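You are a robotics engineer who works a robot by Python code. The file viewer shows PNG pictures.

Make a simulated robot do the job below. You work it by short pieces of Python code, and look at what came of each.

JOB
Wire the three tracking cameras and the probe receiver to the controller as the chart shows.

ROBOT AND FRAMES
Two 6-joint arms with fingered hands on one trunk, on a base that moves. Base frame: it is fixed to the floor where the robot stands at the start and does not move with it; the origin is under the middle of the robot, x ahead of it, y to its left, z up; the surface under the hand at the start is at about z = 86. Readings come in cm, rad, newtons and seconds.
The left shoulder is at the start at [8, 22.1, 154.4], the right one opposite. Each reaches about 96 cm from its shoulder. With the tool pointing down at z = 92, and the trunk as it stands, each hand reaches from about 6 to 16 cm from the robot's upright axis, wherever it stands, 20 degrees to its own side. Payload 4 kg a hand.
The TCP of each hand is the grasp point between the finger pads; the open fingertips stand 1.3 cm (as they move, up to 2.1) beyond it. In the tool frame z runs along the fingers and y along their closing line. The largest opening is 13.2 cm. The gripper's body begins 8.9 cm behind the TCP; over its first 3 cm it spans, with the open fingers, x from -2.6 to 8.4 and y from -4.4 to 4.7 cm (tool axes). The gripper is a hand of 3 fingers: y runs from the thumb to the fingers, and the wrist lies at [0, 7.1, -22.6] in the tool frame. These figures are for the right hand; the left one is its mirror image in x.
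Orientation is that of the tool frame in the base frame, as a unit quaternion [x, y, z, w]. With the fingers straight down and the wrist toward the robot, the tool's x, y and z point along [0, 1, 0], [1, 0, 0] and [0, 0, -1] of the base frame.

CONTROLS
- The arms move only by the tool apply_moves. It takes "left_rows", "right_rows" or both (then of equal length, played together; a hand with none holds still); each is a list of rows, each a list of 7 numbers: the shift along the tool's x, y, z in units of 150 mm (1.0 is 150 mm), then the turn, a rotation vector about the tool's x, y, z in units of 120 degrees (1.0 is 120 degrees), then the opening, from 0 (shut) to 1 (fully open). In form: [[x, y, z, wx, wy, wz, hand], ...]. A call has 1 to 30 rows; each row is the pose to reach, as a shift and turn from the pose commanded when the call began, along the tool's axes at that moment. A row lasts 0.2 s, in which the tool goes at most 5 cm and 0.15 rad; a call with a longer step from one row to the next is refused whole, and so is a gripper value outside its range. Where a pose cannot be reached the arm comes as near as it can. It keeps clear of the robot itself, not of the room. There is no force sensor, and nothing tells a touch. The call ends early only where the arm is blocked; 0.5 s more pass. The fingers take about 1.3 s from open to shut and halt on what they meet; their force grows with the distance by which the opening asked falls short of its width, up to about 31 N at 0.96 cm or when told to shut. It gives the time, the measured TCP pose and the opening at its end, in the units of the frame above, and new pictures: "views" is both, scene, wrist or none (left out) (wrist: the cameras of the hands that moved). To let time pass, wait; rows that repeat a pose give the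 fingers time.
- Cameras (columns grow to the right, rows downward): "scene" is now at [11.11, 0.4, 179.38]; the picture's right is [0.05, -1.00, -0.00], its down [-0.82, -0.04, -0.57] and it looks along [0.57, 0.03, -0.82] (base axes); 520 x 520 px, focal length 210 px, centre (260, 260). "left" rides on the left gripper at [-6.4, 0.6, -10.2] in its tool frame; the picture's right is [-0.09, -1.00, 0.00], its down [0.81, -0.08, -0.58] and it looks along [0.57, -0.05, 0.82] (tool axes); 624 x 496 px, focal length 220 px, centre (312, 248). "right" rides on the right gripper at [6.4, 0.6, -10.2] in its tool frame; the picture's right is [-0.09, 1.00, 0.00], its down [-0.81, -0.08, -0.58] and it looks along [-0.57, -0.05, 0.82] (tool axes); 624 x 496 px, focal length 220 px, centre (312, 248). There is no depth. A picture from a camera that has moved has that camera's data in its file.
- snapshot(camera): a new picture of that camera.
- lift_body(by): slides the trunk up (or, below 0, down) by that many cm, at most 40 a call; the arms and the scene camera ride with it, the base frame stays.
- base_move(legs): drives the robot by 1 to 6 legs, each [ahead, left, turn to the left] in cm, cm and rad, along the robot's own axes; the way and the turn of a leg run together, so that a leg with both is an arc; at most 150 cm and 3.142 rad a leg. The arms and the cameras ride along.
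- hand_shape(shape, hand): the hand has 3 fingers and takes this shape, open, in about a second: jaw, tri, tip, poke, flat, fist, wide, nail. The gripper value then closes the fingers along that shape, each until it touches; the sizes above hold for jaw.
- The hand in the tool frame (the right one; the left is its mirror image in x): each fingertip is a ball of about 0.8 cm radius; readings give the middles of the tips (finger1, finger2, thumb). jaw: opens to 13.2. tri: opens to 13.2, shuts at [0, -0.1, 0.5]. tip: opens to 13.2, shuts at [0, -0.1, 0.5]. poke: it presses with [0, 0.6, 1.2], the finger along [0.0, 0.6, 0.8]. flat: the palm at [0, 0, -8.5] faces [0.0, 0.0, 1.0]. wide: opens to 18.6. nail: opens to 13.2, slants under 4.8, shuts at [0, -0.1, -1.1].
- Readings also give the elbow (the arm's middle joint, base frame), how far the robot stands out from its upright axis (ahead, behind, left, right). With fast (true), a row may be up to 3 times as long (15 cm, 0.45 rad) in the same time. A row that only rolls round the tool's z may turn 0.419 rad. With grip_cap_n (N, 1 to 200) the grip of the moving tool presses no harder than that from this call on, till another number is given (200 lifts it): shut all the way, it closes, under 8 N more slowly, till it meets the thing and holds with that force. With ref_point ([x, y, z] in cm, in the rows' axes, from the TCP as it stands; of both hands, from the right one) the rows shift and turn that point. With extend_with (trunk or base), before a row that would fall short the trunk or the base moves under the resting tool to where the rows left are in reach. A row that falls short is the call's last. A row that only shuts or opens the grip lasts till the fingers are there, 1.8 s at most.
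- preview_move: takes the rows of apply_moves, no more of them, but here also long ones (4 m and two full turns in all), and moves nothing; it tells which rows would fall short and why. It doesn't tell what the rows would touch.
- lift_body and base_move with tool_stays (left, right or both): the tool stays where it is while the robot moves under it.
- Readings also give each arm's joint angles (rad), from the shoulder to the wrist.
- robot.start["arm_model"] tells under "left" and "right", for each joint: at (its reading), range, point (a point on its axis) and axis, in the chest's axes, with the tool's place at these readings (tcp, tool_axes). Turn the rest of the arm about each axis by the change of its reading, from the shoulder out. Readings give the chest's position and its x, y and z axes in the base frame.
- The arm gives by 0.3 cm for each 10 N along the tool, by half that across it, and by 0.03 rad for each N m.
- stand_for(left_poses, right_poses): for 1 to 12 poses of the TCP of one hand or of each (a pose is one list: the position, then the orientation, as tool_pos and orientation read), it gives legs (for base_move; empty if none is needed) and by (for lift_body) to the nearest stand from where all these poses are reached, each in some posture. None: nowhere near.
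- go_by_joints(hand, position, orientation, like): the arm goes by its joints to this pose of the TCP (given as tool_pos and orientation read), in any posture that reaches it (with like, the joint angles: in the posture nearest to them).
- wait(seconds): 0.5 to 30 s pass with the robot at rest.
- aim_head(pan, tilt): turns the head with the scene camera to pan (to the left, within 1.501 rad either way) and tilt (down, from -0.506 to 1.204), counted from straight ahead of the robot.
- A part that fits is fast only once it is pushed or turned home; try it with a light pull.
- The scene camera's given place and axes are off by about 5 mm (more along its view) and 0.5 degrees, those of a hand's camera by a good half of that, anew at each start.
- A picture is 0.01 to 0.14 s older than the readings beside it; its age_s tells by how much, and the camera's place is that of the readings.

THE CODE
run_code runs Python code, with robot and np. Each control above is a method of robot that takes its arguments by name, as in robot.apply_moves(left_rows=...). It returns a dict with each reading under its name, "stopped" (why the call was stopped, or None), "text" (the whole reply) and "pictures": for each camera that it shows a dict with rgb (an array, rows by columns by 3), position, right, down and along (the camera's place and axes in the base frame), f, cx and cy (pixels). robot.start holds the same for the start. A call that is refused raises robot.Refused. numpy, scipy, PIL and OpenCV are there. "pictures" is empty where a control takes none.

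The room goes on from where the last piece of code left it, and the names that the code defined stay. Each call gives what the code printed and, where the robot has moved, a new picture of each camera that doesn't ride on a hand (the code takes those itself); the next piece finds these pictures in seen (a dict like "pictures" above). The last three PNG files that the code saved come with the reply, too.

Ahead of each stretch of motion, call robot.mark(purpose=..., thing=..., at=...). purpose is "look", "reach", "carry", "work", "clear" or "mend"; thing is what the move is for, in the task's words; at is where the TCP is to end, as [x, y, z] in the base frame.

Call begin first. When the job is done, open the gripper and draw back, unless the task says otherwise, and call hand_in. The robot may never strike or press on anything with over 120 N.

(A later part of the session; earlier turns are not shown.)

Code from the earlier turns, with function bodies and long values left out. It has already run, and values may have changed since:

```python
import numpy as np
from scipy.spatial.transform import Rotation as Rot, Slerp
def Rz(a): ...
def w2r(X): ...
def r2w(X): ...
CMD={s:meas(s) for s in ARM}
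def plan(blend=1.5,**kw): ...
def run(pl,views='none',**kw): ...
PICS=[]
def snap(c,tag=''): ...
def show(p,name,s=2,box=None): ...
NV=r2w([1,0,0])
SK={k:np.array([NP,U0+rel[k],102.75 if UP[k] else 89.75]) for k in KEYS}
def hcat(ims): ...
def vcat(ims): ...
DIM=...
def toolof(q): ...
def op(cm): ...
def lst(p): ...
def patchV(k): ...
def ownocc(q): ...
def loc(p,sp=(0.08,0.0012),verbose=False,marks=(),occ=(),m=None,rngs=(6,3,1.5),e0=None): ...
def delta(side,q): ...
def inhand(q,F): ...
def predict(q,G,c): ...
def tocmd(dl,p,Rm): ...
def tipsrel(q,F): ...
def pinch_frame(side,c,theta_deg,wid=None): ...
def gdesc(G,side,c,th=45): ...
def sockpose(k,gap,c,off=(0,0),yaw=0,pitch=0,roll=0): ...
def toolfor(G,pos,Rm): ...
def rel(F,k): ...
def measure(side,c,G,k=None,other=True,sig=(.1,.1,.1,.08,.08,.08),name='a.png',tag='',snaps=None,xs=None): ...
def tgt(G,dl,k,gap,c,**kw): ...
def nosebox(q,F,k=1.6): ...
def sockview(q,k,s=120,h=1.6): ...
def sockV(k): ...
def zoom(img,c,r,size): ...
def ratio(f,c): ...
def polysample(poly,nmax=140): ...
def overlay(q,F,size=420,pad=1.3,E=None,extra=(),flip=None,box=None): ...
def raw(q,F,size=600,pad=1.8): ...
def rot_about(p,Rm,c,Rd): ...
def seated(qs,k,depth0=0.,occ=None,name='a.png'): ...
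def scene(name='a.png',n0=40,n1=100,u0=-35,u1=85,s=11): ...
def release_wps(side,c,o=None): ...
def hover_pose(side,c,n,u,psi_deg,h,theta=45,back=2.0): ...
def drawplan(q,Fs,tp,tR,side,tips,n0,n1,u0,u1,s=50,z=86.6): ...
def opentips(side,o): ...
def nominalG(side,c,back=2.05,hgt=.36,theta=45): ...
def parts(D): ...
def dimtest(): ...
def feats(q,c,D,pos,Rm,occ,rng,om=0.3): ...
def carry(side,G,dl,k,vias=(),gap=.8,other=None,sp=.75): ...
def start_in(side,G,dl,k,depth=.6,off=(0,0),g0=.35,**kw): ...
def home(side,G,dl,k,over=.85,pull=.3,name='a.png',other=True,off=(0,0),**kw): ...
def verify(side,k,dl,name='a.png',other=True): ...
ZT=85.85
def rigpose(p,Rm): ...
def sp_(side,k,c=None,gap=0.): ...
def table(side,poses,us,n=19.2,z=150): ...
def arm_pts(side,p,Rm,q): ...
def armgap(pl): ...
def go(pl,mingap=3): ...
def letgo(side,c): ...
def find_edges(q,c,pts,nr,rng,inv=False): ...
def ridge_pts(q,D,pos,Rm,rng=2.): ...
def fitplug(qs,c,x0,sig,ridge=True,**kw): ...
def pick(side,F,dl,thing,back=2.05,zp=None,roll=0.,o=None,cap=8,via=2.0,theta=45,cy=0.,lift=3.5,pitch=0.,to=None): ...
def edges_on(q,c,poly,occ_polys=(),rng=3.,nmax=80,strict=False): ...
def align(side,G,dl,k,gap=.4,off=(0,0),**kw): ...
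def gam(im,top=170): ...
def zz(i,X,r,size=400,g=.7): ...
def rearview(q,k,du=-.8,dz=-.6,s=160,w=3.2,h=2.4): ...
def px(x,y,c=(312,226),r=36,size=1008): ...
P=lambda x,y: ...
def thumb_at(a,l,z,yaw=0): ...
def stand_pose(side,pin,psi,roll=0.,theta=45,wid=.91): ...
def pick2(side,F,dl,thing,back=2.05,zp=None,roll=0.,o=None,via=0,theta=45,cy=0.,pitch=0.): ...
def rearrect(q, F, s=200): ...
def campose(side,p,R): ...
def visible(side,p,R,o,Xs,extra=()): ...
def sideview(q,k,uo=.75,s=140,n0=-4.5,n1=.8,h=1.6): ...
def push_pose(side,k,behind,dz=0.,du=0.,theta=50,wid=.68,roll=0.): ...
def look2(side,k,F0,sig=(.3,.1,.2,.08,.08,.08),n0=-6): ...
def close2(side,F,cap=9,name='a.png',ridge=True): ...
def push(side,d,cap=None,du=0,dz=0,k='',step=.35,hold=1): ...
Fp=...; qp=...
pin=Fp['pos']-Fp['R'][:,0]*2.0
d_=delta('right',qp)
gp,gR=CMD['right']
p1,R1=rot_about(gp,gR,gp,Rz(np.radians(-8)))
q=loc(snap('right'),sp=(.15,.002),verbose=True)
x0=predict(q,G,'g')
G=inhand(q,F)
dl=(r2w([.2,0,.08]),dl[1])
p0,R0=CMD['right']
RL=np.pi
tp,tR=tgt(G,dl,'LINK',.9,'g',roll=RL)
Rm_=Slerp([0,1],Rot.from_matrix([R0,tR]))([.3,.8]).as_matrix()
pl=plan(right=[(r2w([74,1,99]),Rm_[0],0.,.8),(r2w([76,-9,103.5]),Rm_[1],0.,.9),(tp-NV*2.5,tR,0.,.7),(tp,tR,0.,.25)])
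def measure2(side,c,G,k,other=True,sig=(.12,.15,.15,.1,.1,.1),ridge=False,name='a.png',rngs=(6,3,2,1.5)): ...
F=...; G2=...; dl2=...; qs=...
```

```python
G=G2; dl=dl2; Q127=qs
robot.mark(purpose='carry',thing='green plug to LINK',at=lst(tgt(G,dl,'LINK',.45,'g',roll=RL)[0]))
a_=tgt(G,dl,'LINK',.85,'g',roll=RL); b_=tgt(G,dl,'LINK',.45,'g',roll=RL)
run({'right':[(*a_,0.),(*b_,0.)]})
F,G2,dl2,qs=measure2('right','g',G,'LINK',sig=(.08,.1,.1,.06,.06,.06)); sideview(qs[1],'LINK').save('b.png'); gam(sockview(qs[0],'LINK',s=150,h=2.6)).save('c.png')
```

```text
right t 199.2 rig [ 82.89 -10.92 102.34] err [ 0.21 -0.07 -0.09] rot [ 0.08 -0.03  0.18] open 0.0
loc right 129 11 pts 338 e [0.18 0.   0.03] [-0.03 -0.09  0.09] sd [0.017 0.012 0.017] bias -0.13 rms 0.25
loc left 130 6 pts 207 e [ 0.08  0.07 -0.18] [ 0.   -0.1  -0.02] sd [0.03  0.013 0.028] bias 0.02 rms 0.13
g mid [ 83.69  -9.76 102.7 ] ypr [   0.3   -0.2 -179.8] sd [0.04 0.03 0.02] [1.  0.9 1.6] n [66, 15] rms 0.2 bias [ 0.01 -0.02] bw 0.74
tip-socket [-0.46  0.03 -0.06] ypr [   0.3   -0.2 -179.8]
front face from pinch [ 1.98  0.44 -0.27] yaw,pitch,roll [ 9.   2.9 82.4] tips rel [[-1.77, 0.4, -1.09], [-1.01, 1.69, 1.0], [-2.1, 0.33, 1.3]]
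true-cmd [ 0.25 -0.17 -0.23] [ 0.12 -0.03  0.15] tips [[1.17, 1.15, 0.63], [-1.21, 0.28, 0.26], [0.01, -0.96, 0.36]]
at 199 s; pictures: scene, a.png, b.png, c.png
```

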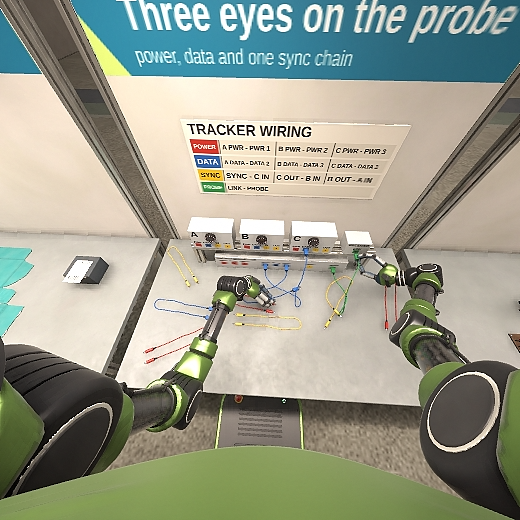

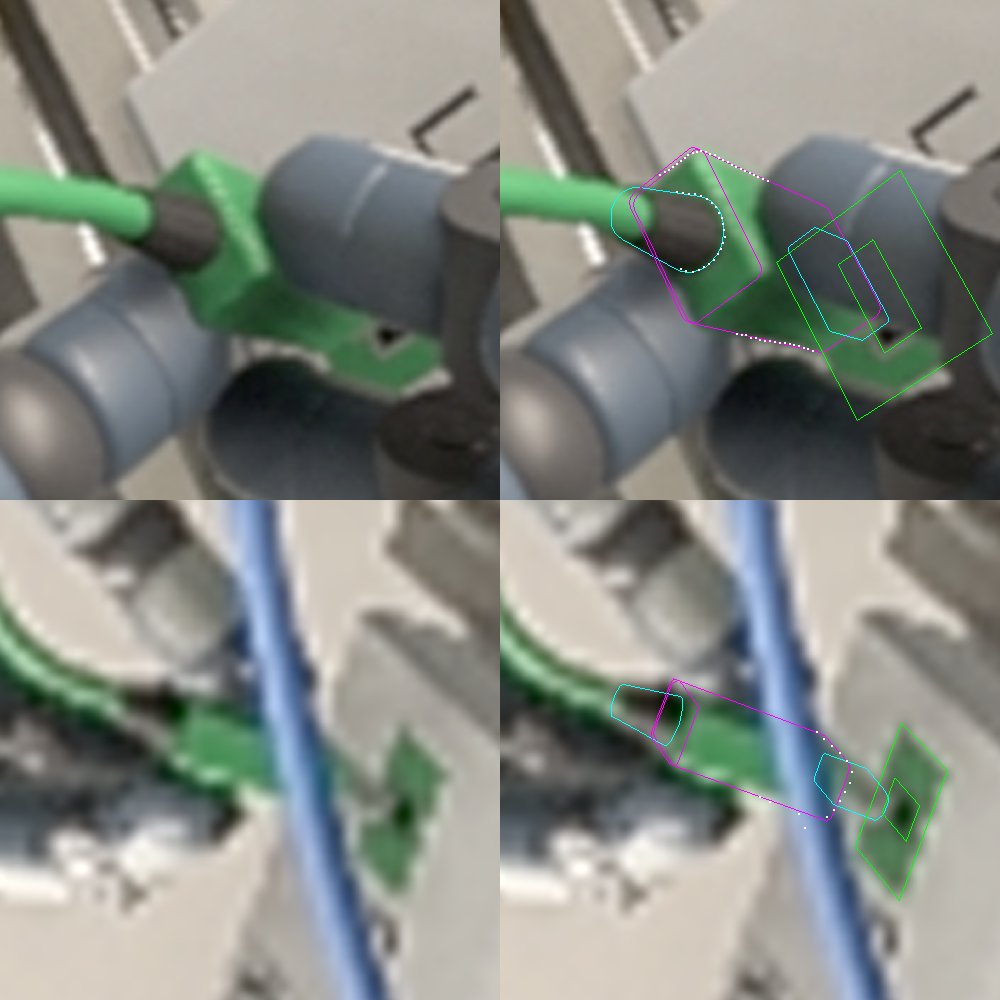

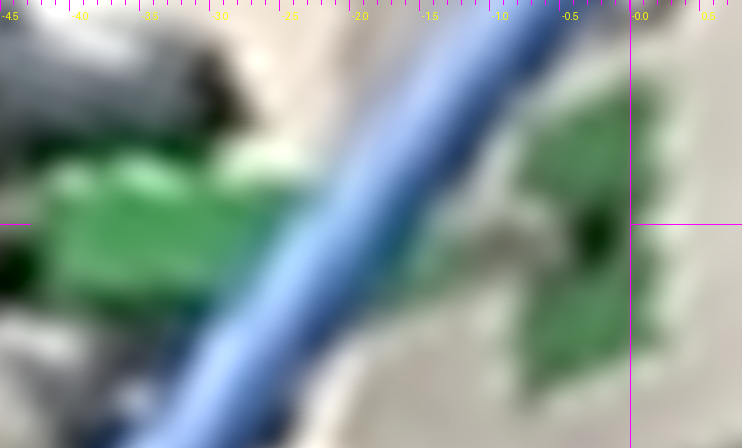

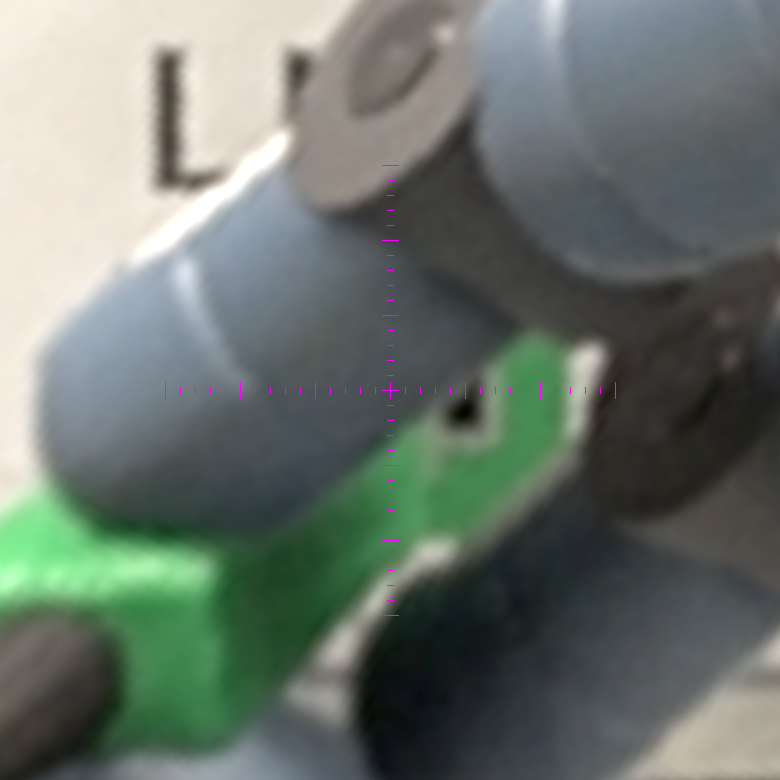

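```python
G=G2; dl=dl2
start_in('right',G,dl,'LINK',depth=.6,roll=RL)
F,G2,d_,qs=measure2('right','g',G,'LINK',sig=(.2,.1,.1,.06,.06,.06)); print('lag',w2r(d_[0]-dl[0]).round(2)); sideview(qs[1],'LINK').save('b.png')
```

```text
right t 200.8 rig [ 83.65 -11.   102.56] err [-0.09 -0.14  0.08] rot [ 0.25 -0.32 -0.25] open 0.11
loc right 131 10 pts 331 e [ 0.17 -0.   -0.04] [ 0.1  -0.11  0.13] sd [0.015 0.011 0.017] bias -0.12 rms 0.23
loc left 132 6 pts 204 e [ 0.08  0.16 -0.16] [-0.08  0.04  0.05] sd [0.035 0.015 0.028] bias 0.04 rms 0.14
g mid [ 84.25 -10.03 102.78] ypr [   2.8    2.8 -179.4] sd [0.07 0.03 0.03] [1.  1.1 1.8] n [57, 10] rms 0.31 bias [-0.12 -0.02] bw 0.75
tip-socket [ 0.09 -0.15  0.14] ypr [   2.8    2.8 -179.4]
front face from pinch [ 1.72  0.54 -0.29] yaw,pitch,roll [11.2 -0.4 82.8] tips rel [[-1.66, 0.31, -0.96], [-1.03, 1.53, 1.2], [-1.8, 0.22, 1.27]]
true-cmd [-0.02 -0.34 -0.27] [ 0.43 -0.29 -0.02] tips [[1.22, 1.02, 0.52], [-1.15, 0.08, 0.26], [-0.01, -0.84, 0.45]]
lag [-0.27 -0.17 -0.05]
at 201 s; pictures: scene, a.png, b.png
```

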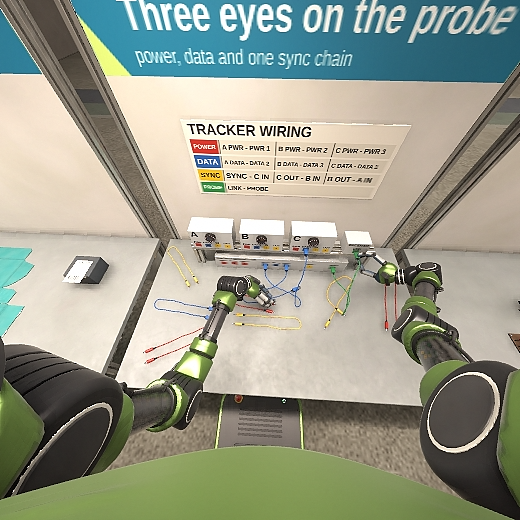

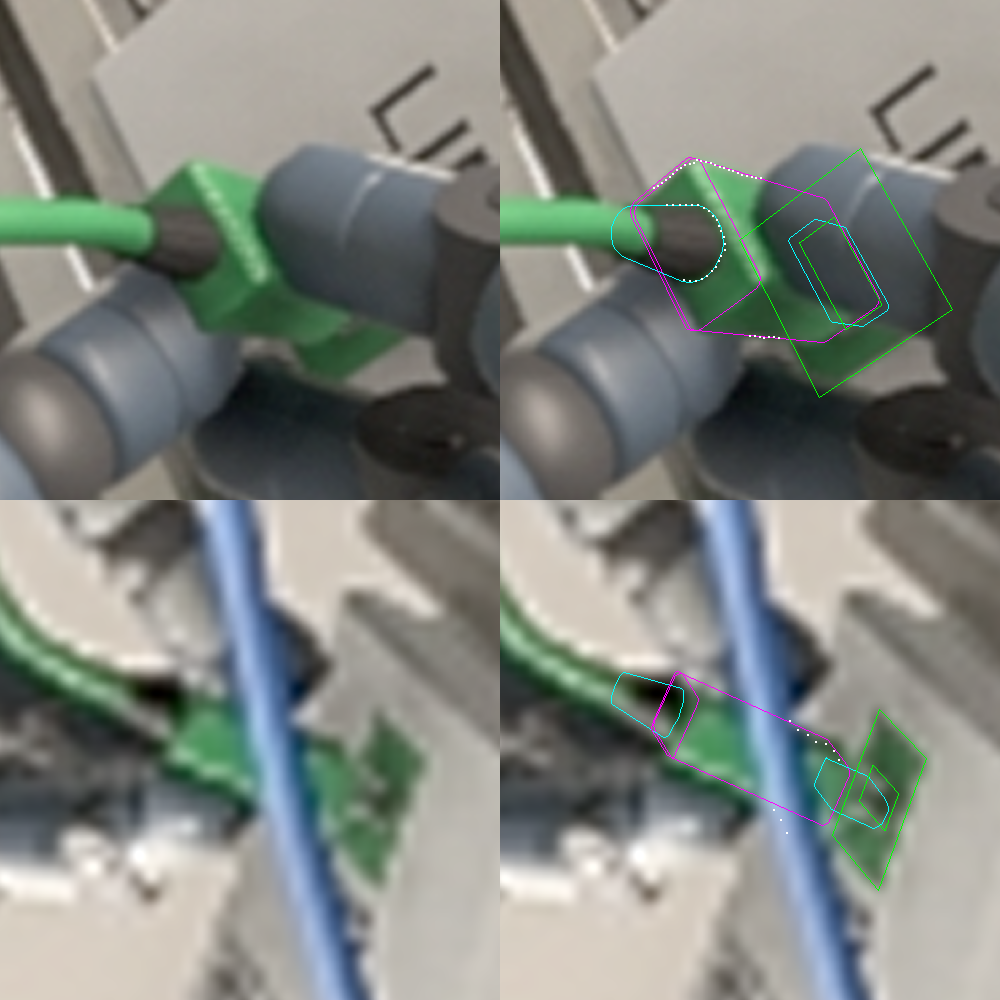

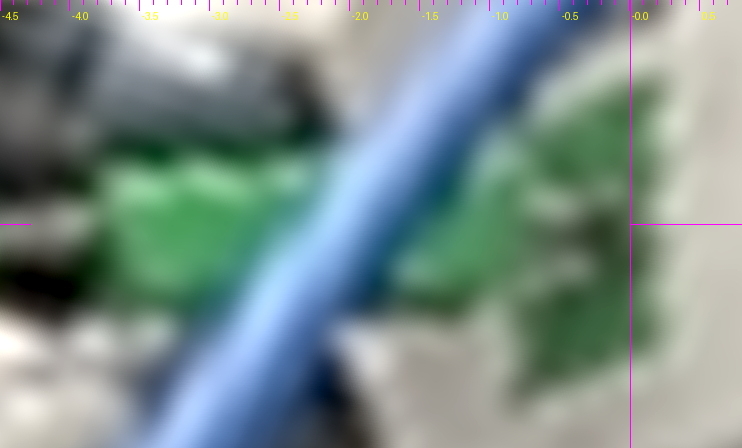

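```python
Q129=loc(PICS[129],sp=(.15,.002)); Q131=qs[0]
hcat([gam(sockview(q_,'LINK',s=140,h=2.6),190) for q_ in (Q129,Q131)]).save('a.png')
for q_ in (Q129,Q131): print((w2r(q_['position'])-SK['LINK']).round(2),(w2r(toolof(q_)[0])-SK['LINK']).round(2))
for n_ in (84.2,84.35):
    x0=np.array([n_,-9.9,102.75,0,0,np.pi]); F_=fitplug([Q131],'g',x0,[.01,.15,.15,.08,.08,.05],occ=[ownocc(Q131)],ridge=False,sb=.1,rngs=(5,3,2,1.5)); print(rel(F_,'LINK'))
```

```text
[-13.88  -5.4    4.39] [-3.48 -1.25 -0.55]
[-13.16  -5.52   4.3 ] [-2.69 -1.43 -0.54]
g mid [ 84.2  -10.03 102.77] ypr [  4.1   1.2 180.3] sd [0.01 0.03 0.03] [1.2 1.3 1.7] n [57] rms 0.16 bias [-0.1  -0.03] bw 0.73
('tip-socket', array([ 0.04, -0.1 ,  0.07]), 'ypr', array([  4.1,   1.2, 180.3]))
g mid [ 84.35  -9.96 102.7 ] ypr [  3.7   1.2 181.4] sd [0.01 0.03 0.03] [1.2 1.4 1.7] n [57] rms 0.15 bias [-0.1   0.03] bw 0.74
('tip-socket', array([ 0.19, -0.04,  0.  ]), 'ypr', array([  3.7,   1.2, 181.4]))
at 201 s; pictures: a.png
```

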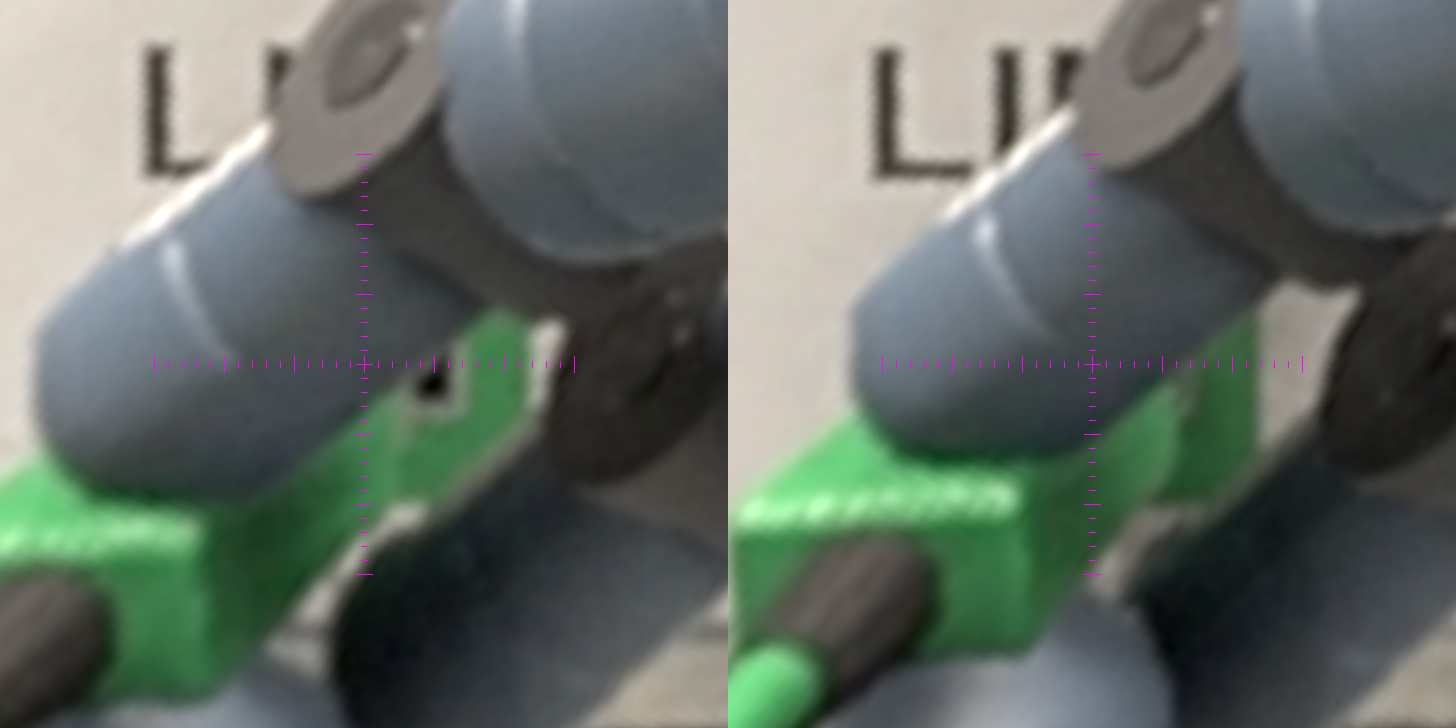

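```python
p0,R0=CMD['right']
robot.mark(purpose='mend',thing='green plug into LINK',at=lst(p0+r2w([-.75,.12,0])))
run({'right':[(p0+r2w([-.45,0,0]),R0,0.),(p0+r2w([-.8,.12,0]),R0,0.)]})
F,G2,d_,qs=measure2('right','g',G,'LINK',sig=(.12,.1,.1,.06,.06,.06)); print('lag',w2r(d_[0]-dl[0]).round(2)); sideview(qs[1],'LINK').save('b.png')
hcat([gam(sockview(q_,'LINK',s=140,h=2.6),190) for q_ in (Q129,qs[0])]).save('c.png'); print((w2r(qs[0]['position'])-SK['LINK']).round(2))
```

```text
right t 202.5 rig [ 83.09 -10.69 102.4 ] err [ 0.15  0.06 -0.08] rot [ 0.33 -0.09 -0.16] open 0.05
loc right 133 9 pts 324 e [ 0.13  0.06 -0.15] [ 0.11 -0.09  0.06] sd [0.02  0.015 0.021] bias -0.14 rms 0.24
loc left 134 6 pts 201 e [ 0.09  0.15 -0.17] [-0.1   0.01  0.05] sd [0.037 0.017 0.028] bias 0.03 rms 0.13
g mid [ 83.87  -9.7  102.69] ypr [   1.3   -0.6 -180.5] sd [0.04 0.03 0.02] [0.9 0.9 1.5] n [59, 16] rms 0.22 bias [-0.08  0.01] bw 0.74
tip-socket [-0.29  0.13 -0.08] ypr [   1.3   -0.6 -180.5]
front face from pinch [ 1.9   0.39 -0.31] yaw,pitch,roll [ 8.   1.4 81.7] tips rel [[-1.8, 0.38, -1.01], [-0.94, 1.65, 0.96], [-1.91, 0.32, 1.23]]
true-cmd [ 0.24 -0.21 -0.27] [ 0.37 -0.23 -0.09] tips [[1.19, 1.03, 0.59], [-1.18, 0.3, 0.3], [-0.03, -0.86, 0.4]]
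lag [-0.   -0.03 -0.05]
[-13.7   -5.25   4.32]
at 202 s; pictures: scene, a.png, b.png, c.png
```

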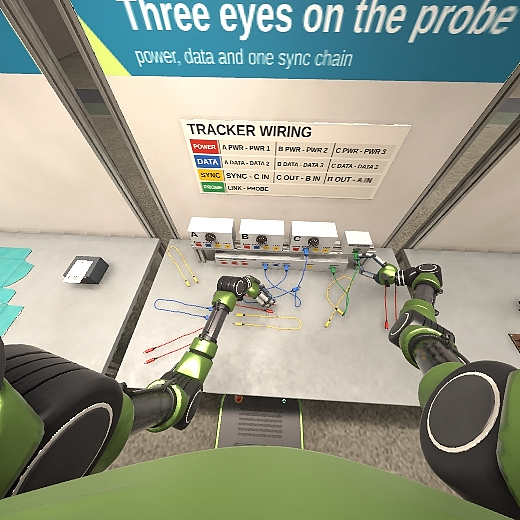

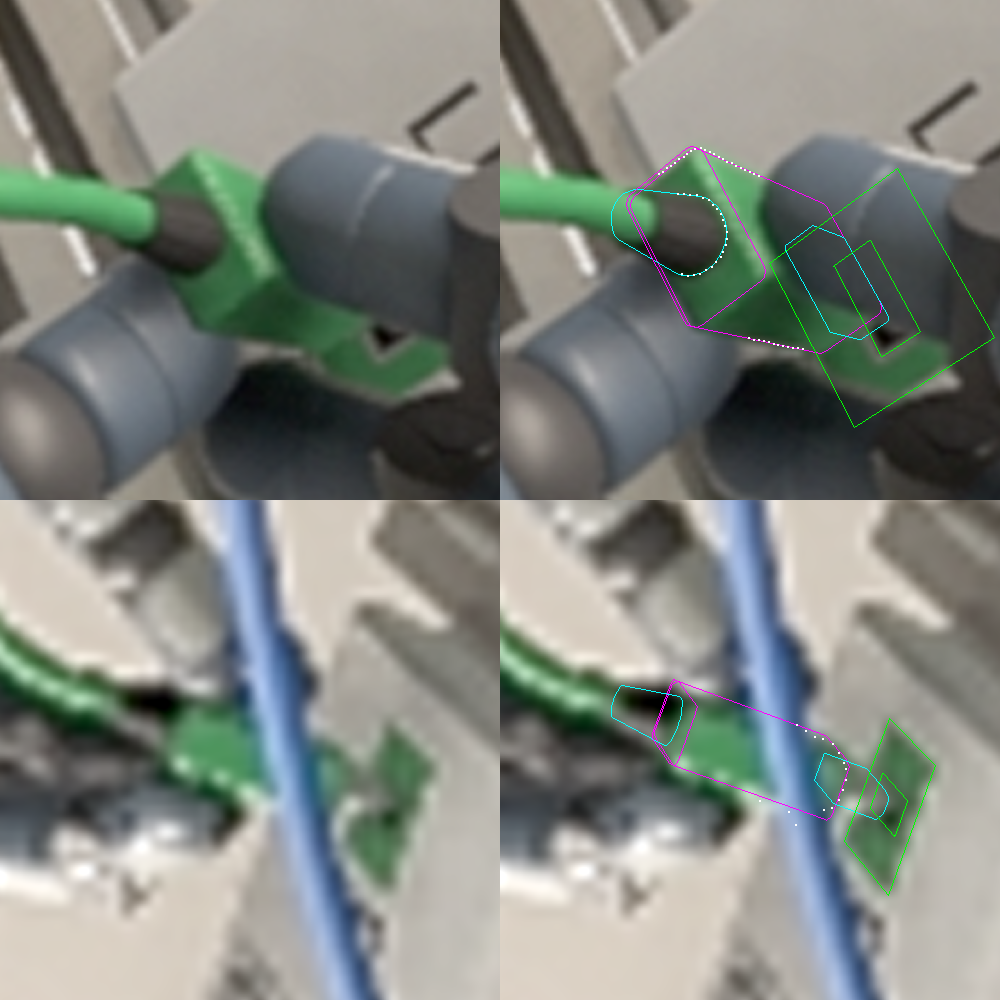

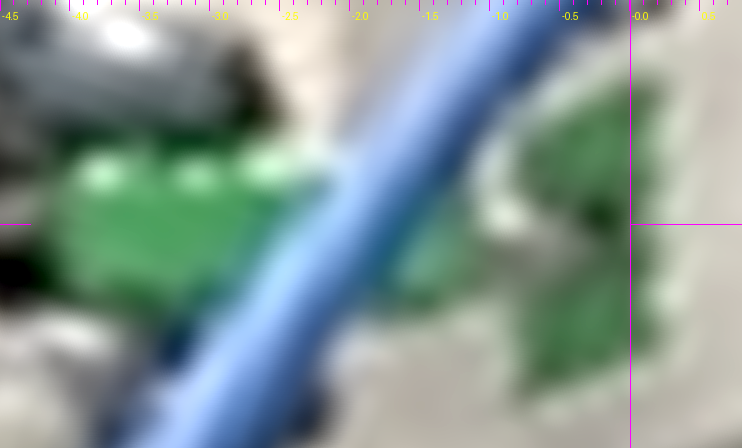

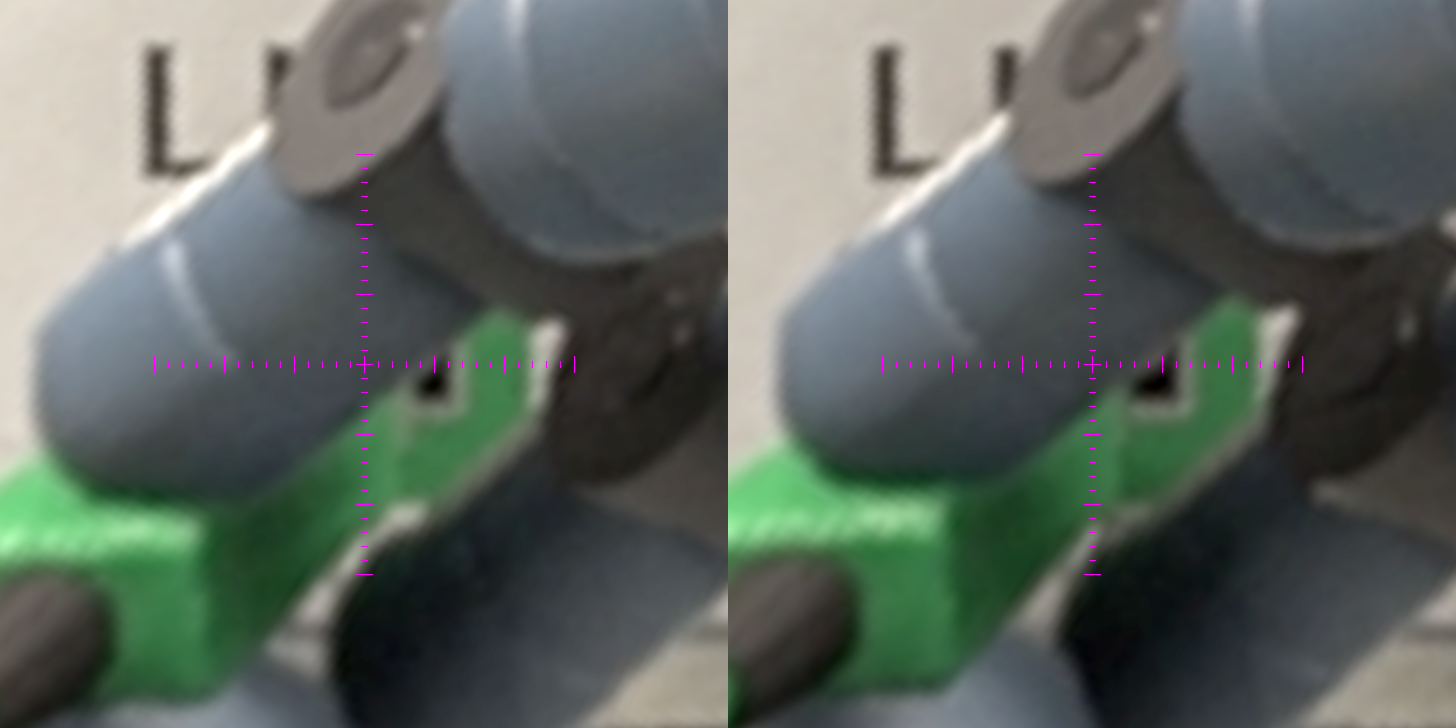

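```python
G=G2; dl=d_
start_in('right',G,dl,'LINK',depth=.6,roll=RL,off=(.08,.02),g0=.2)
F,G2,d_,qs=measure2('right','g',G,'LINK',sig=(.2,.1,.1,.06,.06,.06)); print('lag',w2r(d_[0]-dl[0]).round(2)); sideview(qs[1],'LINK').save('b.png')
hcat([gam(sockview(q_,'LINK',s=140,h=2.6),190) for q_ in (Q131,qs[0])]).save('c.png'); print((w2r(qs[0]['position'])-SK['LINK']).round(2))
```

```text
right t 204.2 rig [ 83.63 -11.02 102.61] err [-0.17 -0.29  0.07] rot [-0.11 -0.16 -0.07] open 0.11
loc right 135 9 pts 335 e [ 0.16 -0.04 -0.04] [0.08 0.04 0.34] sd [0.02  0.014 0.019] bias -0.12 rms 0.26
loc left 136 7 pts 208 e [ 0.07  0.17 -0.14] [-0.06  0.06  0.05] sd [0.036 0.02  0.032] bias 0.06 rms 0.17
g mid [ 84.14 -10.03 102.88] ypr [  5.3  -1.  180.1] sd [0.06 0.03 0.02] [0.8 0.8 1.5] n [58, 9] rms 0.24 bias [-0.11  0.04] bw 0.72
tip-socket [-0.02 -0.04  0.09] ypr [  5.3  -1.  180.1]
front face from pinch [ 1.64  0.34 -0.37] yaw,pitch,roll [ 6.4 -3.6 82. ] tips rel [[-1.64, 0.4, -1.03], [-0.92, 1.63, 1.16], [-1.74, 0.32, 1.22]]
true-cmd [-0.11 -0.48 -0.18] [ 0.05 -0.1   0.05] tips [[1.18, 1.09, 0.48], [-1.22, 0.09, 0.23], [-0.01, -0.83, 0.28]]
lag [-0.35 -0.27  0.09]
[-13.31  -5.29   4.36]
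at 204 s; pictures: scene, a.png, b.png, c.png
```

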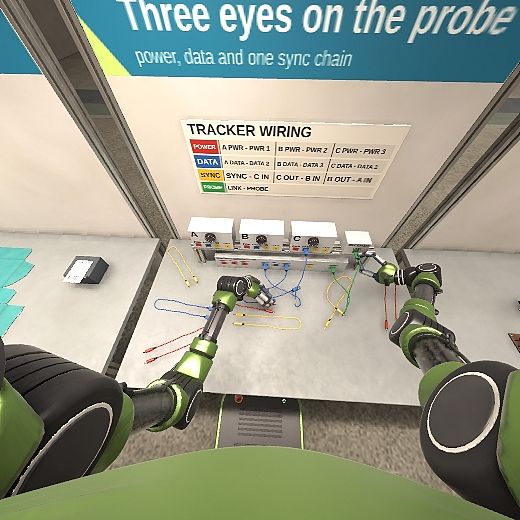

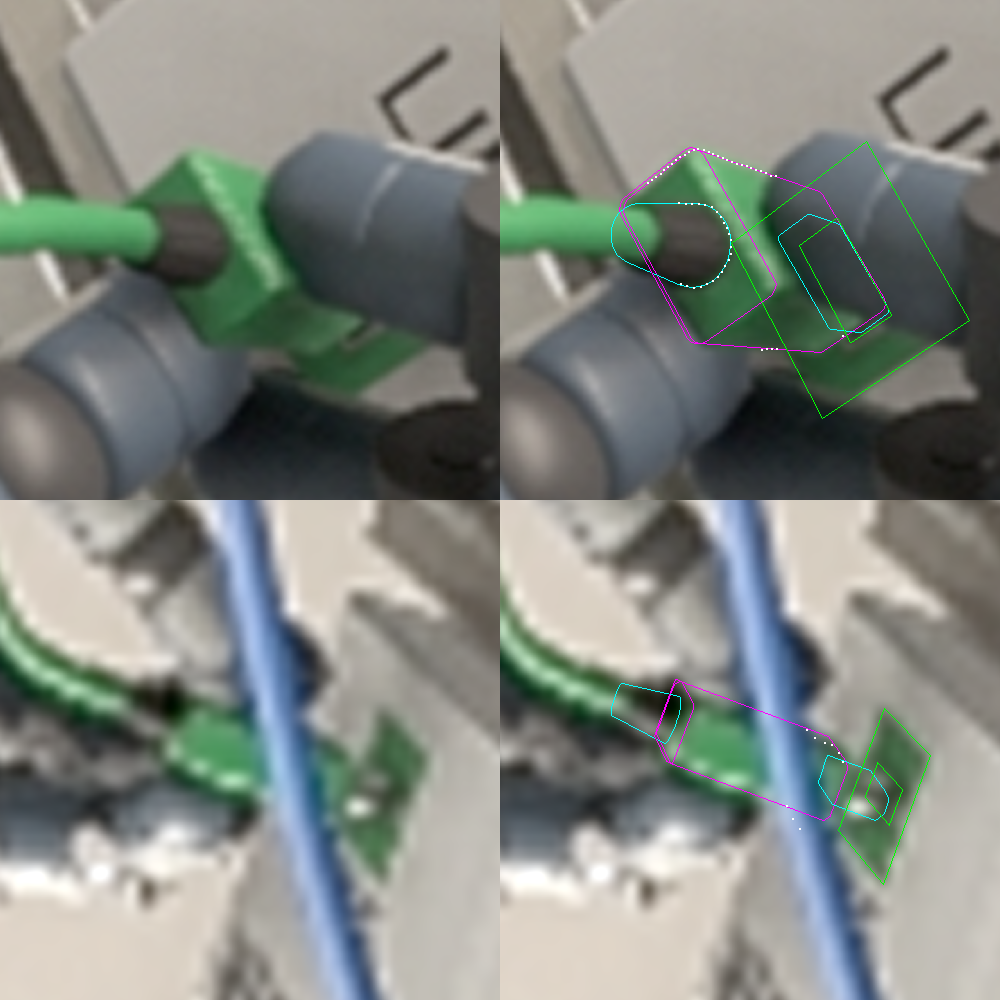

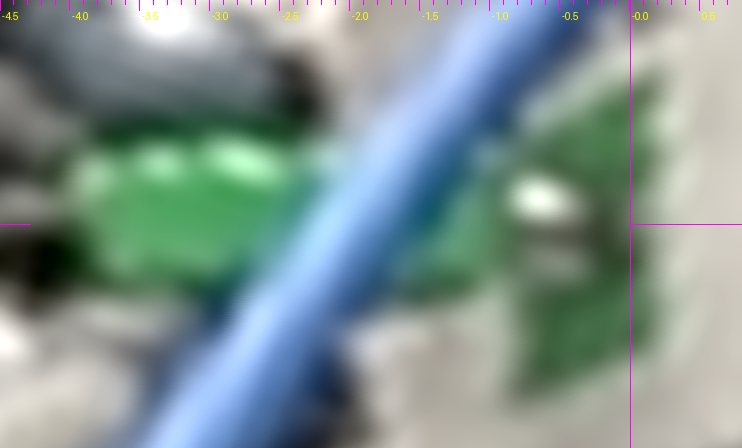

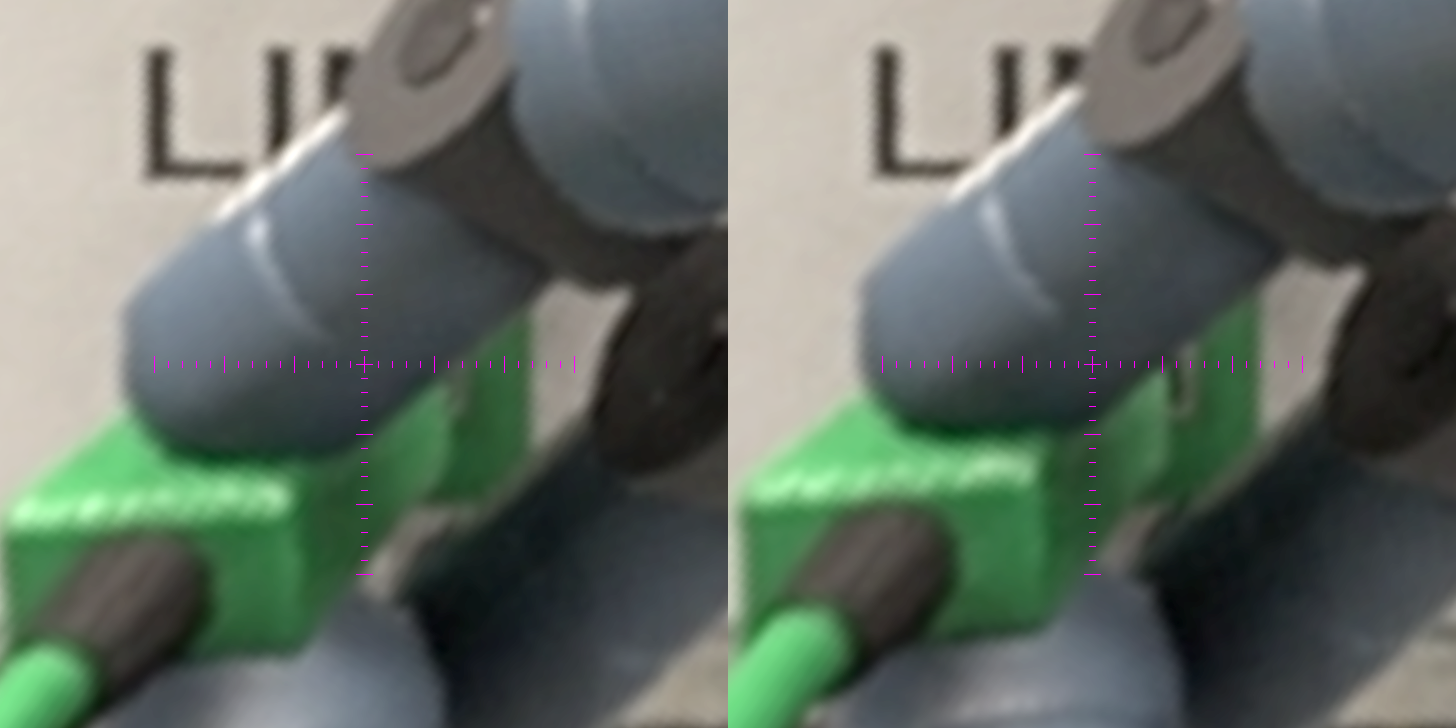

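```python
p0,R0=CMD['right']
robot.mark(purpose='mend',thing='green plug into LINK',at=lst(p0+r2w([-.85,-.2,-.1])))
run({'right':[(p0+r2w([-.55,-.05,0]),R0,0.),(p0+r2w([-.9,-.22,-.1]),R0,0.)]})
F,G2,d_,qs=measure2('right','g',G,'LINK',sig=(.12,.1,.1,.06,.06,.06)); print('lag',w2r(d_[0]-dl[0]).round(2)); sideview(qs[1],'LINK').save('b.png')
hcat([gam(sockview(q_,'LINK',s=140,h=2.6),190) for q_ in (Q129,qs[0])]).save('c.png'); print((w2r(qs[0]['position'])-SK['LINK']).round(2))
```

```text
right t 205.4 rig [ 83.   -11.04 102.54] err [ 0.09 -0.1   0.1 ] rot [ 0.09 -0.12 -0.04] open 0.13
loc right 137 10 pts 337 e [ 0.17 -0.04  0.04] [ 0.09 -0.02  0.05] sd [0.016 0.012 0.018] bias -0.11 rms 0.25
loc left 138 6 pts 198 e [ 0.06  0.17 -0.15] [-0.07  0.03  0.07] sd [0.038 0.019 0.028] bias 0.03 rms 0.12
g mid [ 83.69  -9.97 102.69] ypr [  1.5  -0.2 180.7] sd [0.04 0.02 0.02] [1.  0.9 1.7] n [64, 15] rms 0.17 bias [0.02 0.04] bw 0.75
tip-socket [-0.47 -0.13 -0.07] ypr [  1.5  -0.2 180.7]
front face from pinch [ 1.85  0.35 -0.35] yaw,pitch,roll [ 7.8  0.1 82.6] tips rel [[-1.77, 0.34, -1.09], [-0.94, 1.7, 0.88], [-1.93, 0.29, 1.23]]
true-cmd [ 0.13 -0.28 -0.23] [ 0.14 -0.03  0.05] tips [[1.25, 1.06, 0.6], [-1.16, 0.32, 0.28], [0.03, -0.93, 0.39]]
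lag [-0.11 -0.07  0.04]
[-13.97  -5.31   4.22]
at 206 s; pictures: scene, a.png, b.png, c.png
```

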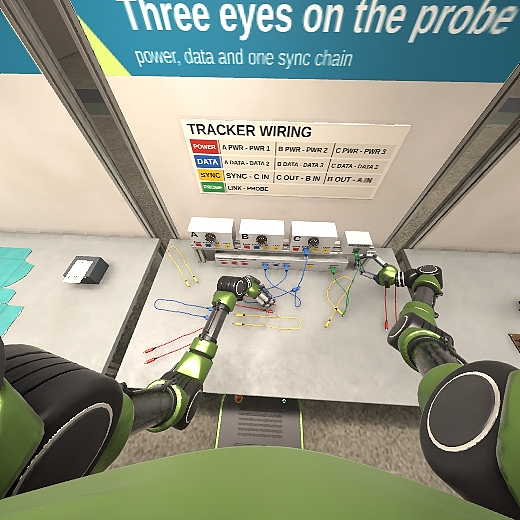

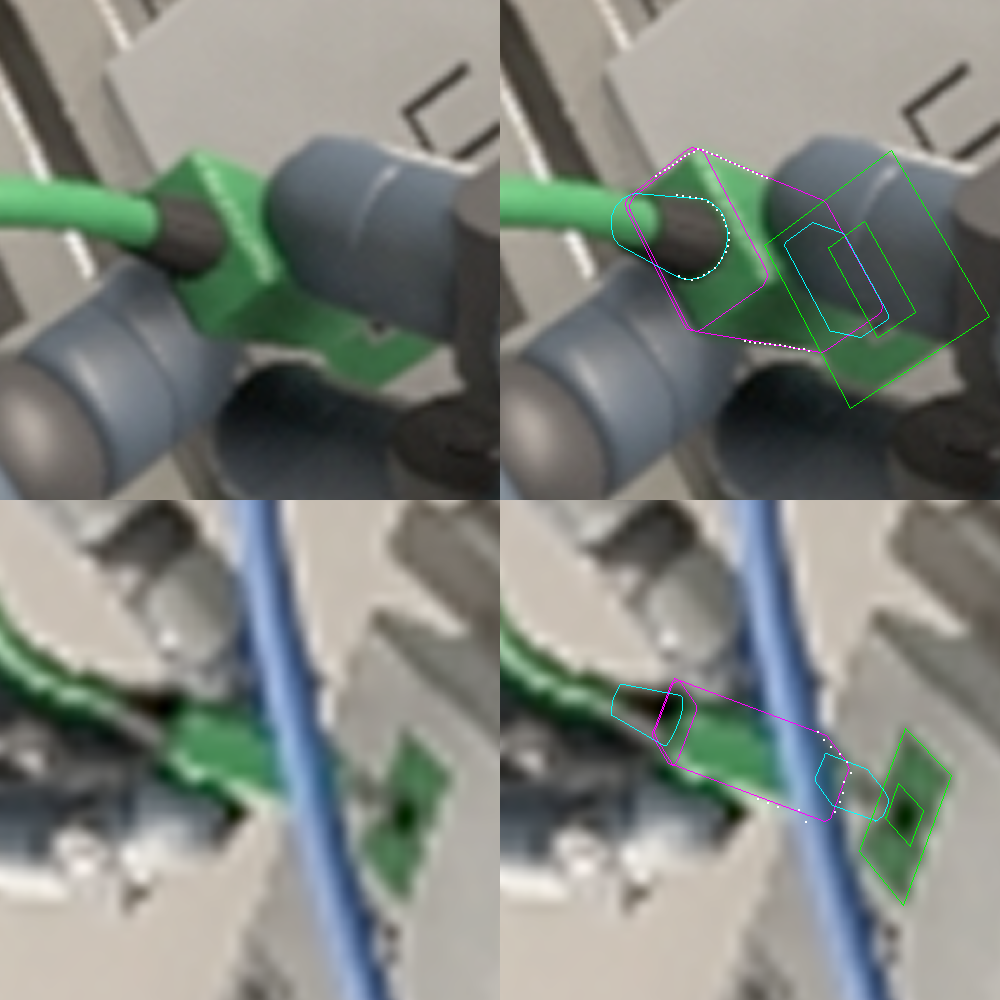

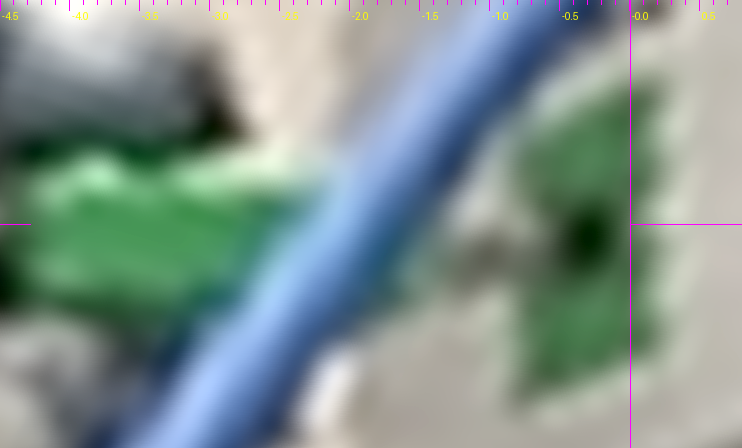

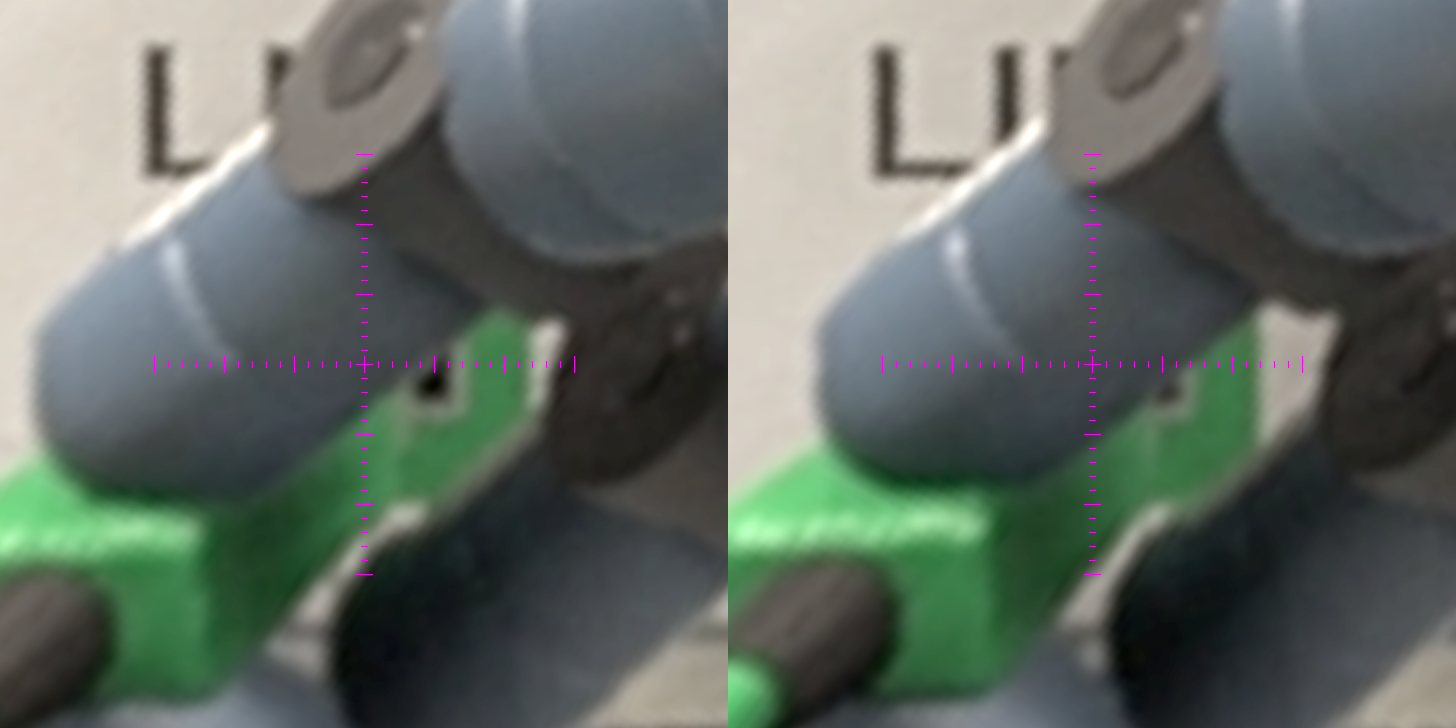

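```python
G=G2; dl=((dl[0]+d_[0])/2,d_[1])
robot.mark(purpose='work',thing='green plug into LINK',at=lst(tgt(G,dl,'LINK',-.6,'g',roll=RL)[0]))
rows=[(*tgt(G,dl,'LINK',g_,'g',roll=RL,off=(u_,-.06)),0.) for g_,u_ in ((.3,-.09),(.08,-.09),(-.15,-.08),(-.38,-.02),(-.6,.05))]
run({'right':rows})
F,G2,d_,qs=measure2('right','g',G,'LINK',sig=(.2,.1,.1,.06,.06,.06)); print('lag',w2r(d_[0]-dl[0]).round(2)); sideview(qs[1],'LINK').save('b.png')
hcat([gam(sockview(q_,'LINK',s=140,h=2.6),190) for q_ in (Q131,qs[0])]).save('c.png'); print((w2r(qs[0]['position'])-SK['LINK']).round(2))
```

```text
right t 207.2 rig [ 83.65 -10.9  102.6 ] err [-0.23 -0.17  0.12] rot [ 0.28 -0.26  0.09] open 0.07
loc right 139 10 pts 358 e [ 0.18  0.04 -0.03] [ 0.07 -0.07  0.13] sd [0.016 0.013 0.017] bias -0.11 rms 0.29
loc left 140 6 pts 200 e [ 0.06  0.17 -0.15] [-0.07  0.04  0.06] sd [0.038 0.02  0.03 ] bias 0.04 rms 0.16
g mid [ 84.24  -9.97 102.73] ypr [   2.5    2.6 -179.6] sd [0.07 0.03 0.03] [1.  1.1 1.6] n [58, 9] rms 0.3 bias [-0.09  0.01] bw 0.72
tip-socket [ 0.08 -0.1   0.09] ypr [   2.5    2.6 -179.6]
front face from pinch [ 1.6   0.44 -0.36] yaw,pitch,roll [ 9.9 -2.6 82.7] tips rel [[-1.67, 0.38, -0.91], [-0.95, 1.57, 1.15], [-1.76, 0.21, 1.28]]
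true-cmd [-0.09 -0.42 -0.27] [ 0.53 -0.23  0.18] tips [[1.19, 0.92, 0.41], [-1.14, 0.08, 0.25], [0.03, -0.93, 0.39]]
lag [-0.27 -0.18 -0.02]
[-13.33  -4.96   4.15]
at 207 s; pictures: scene, a.png, b.png, c.png
```

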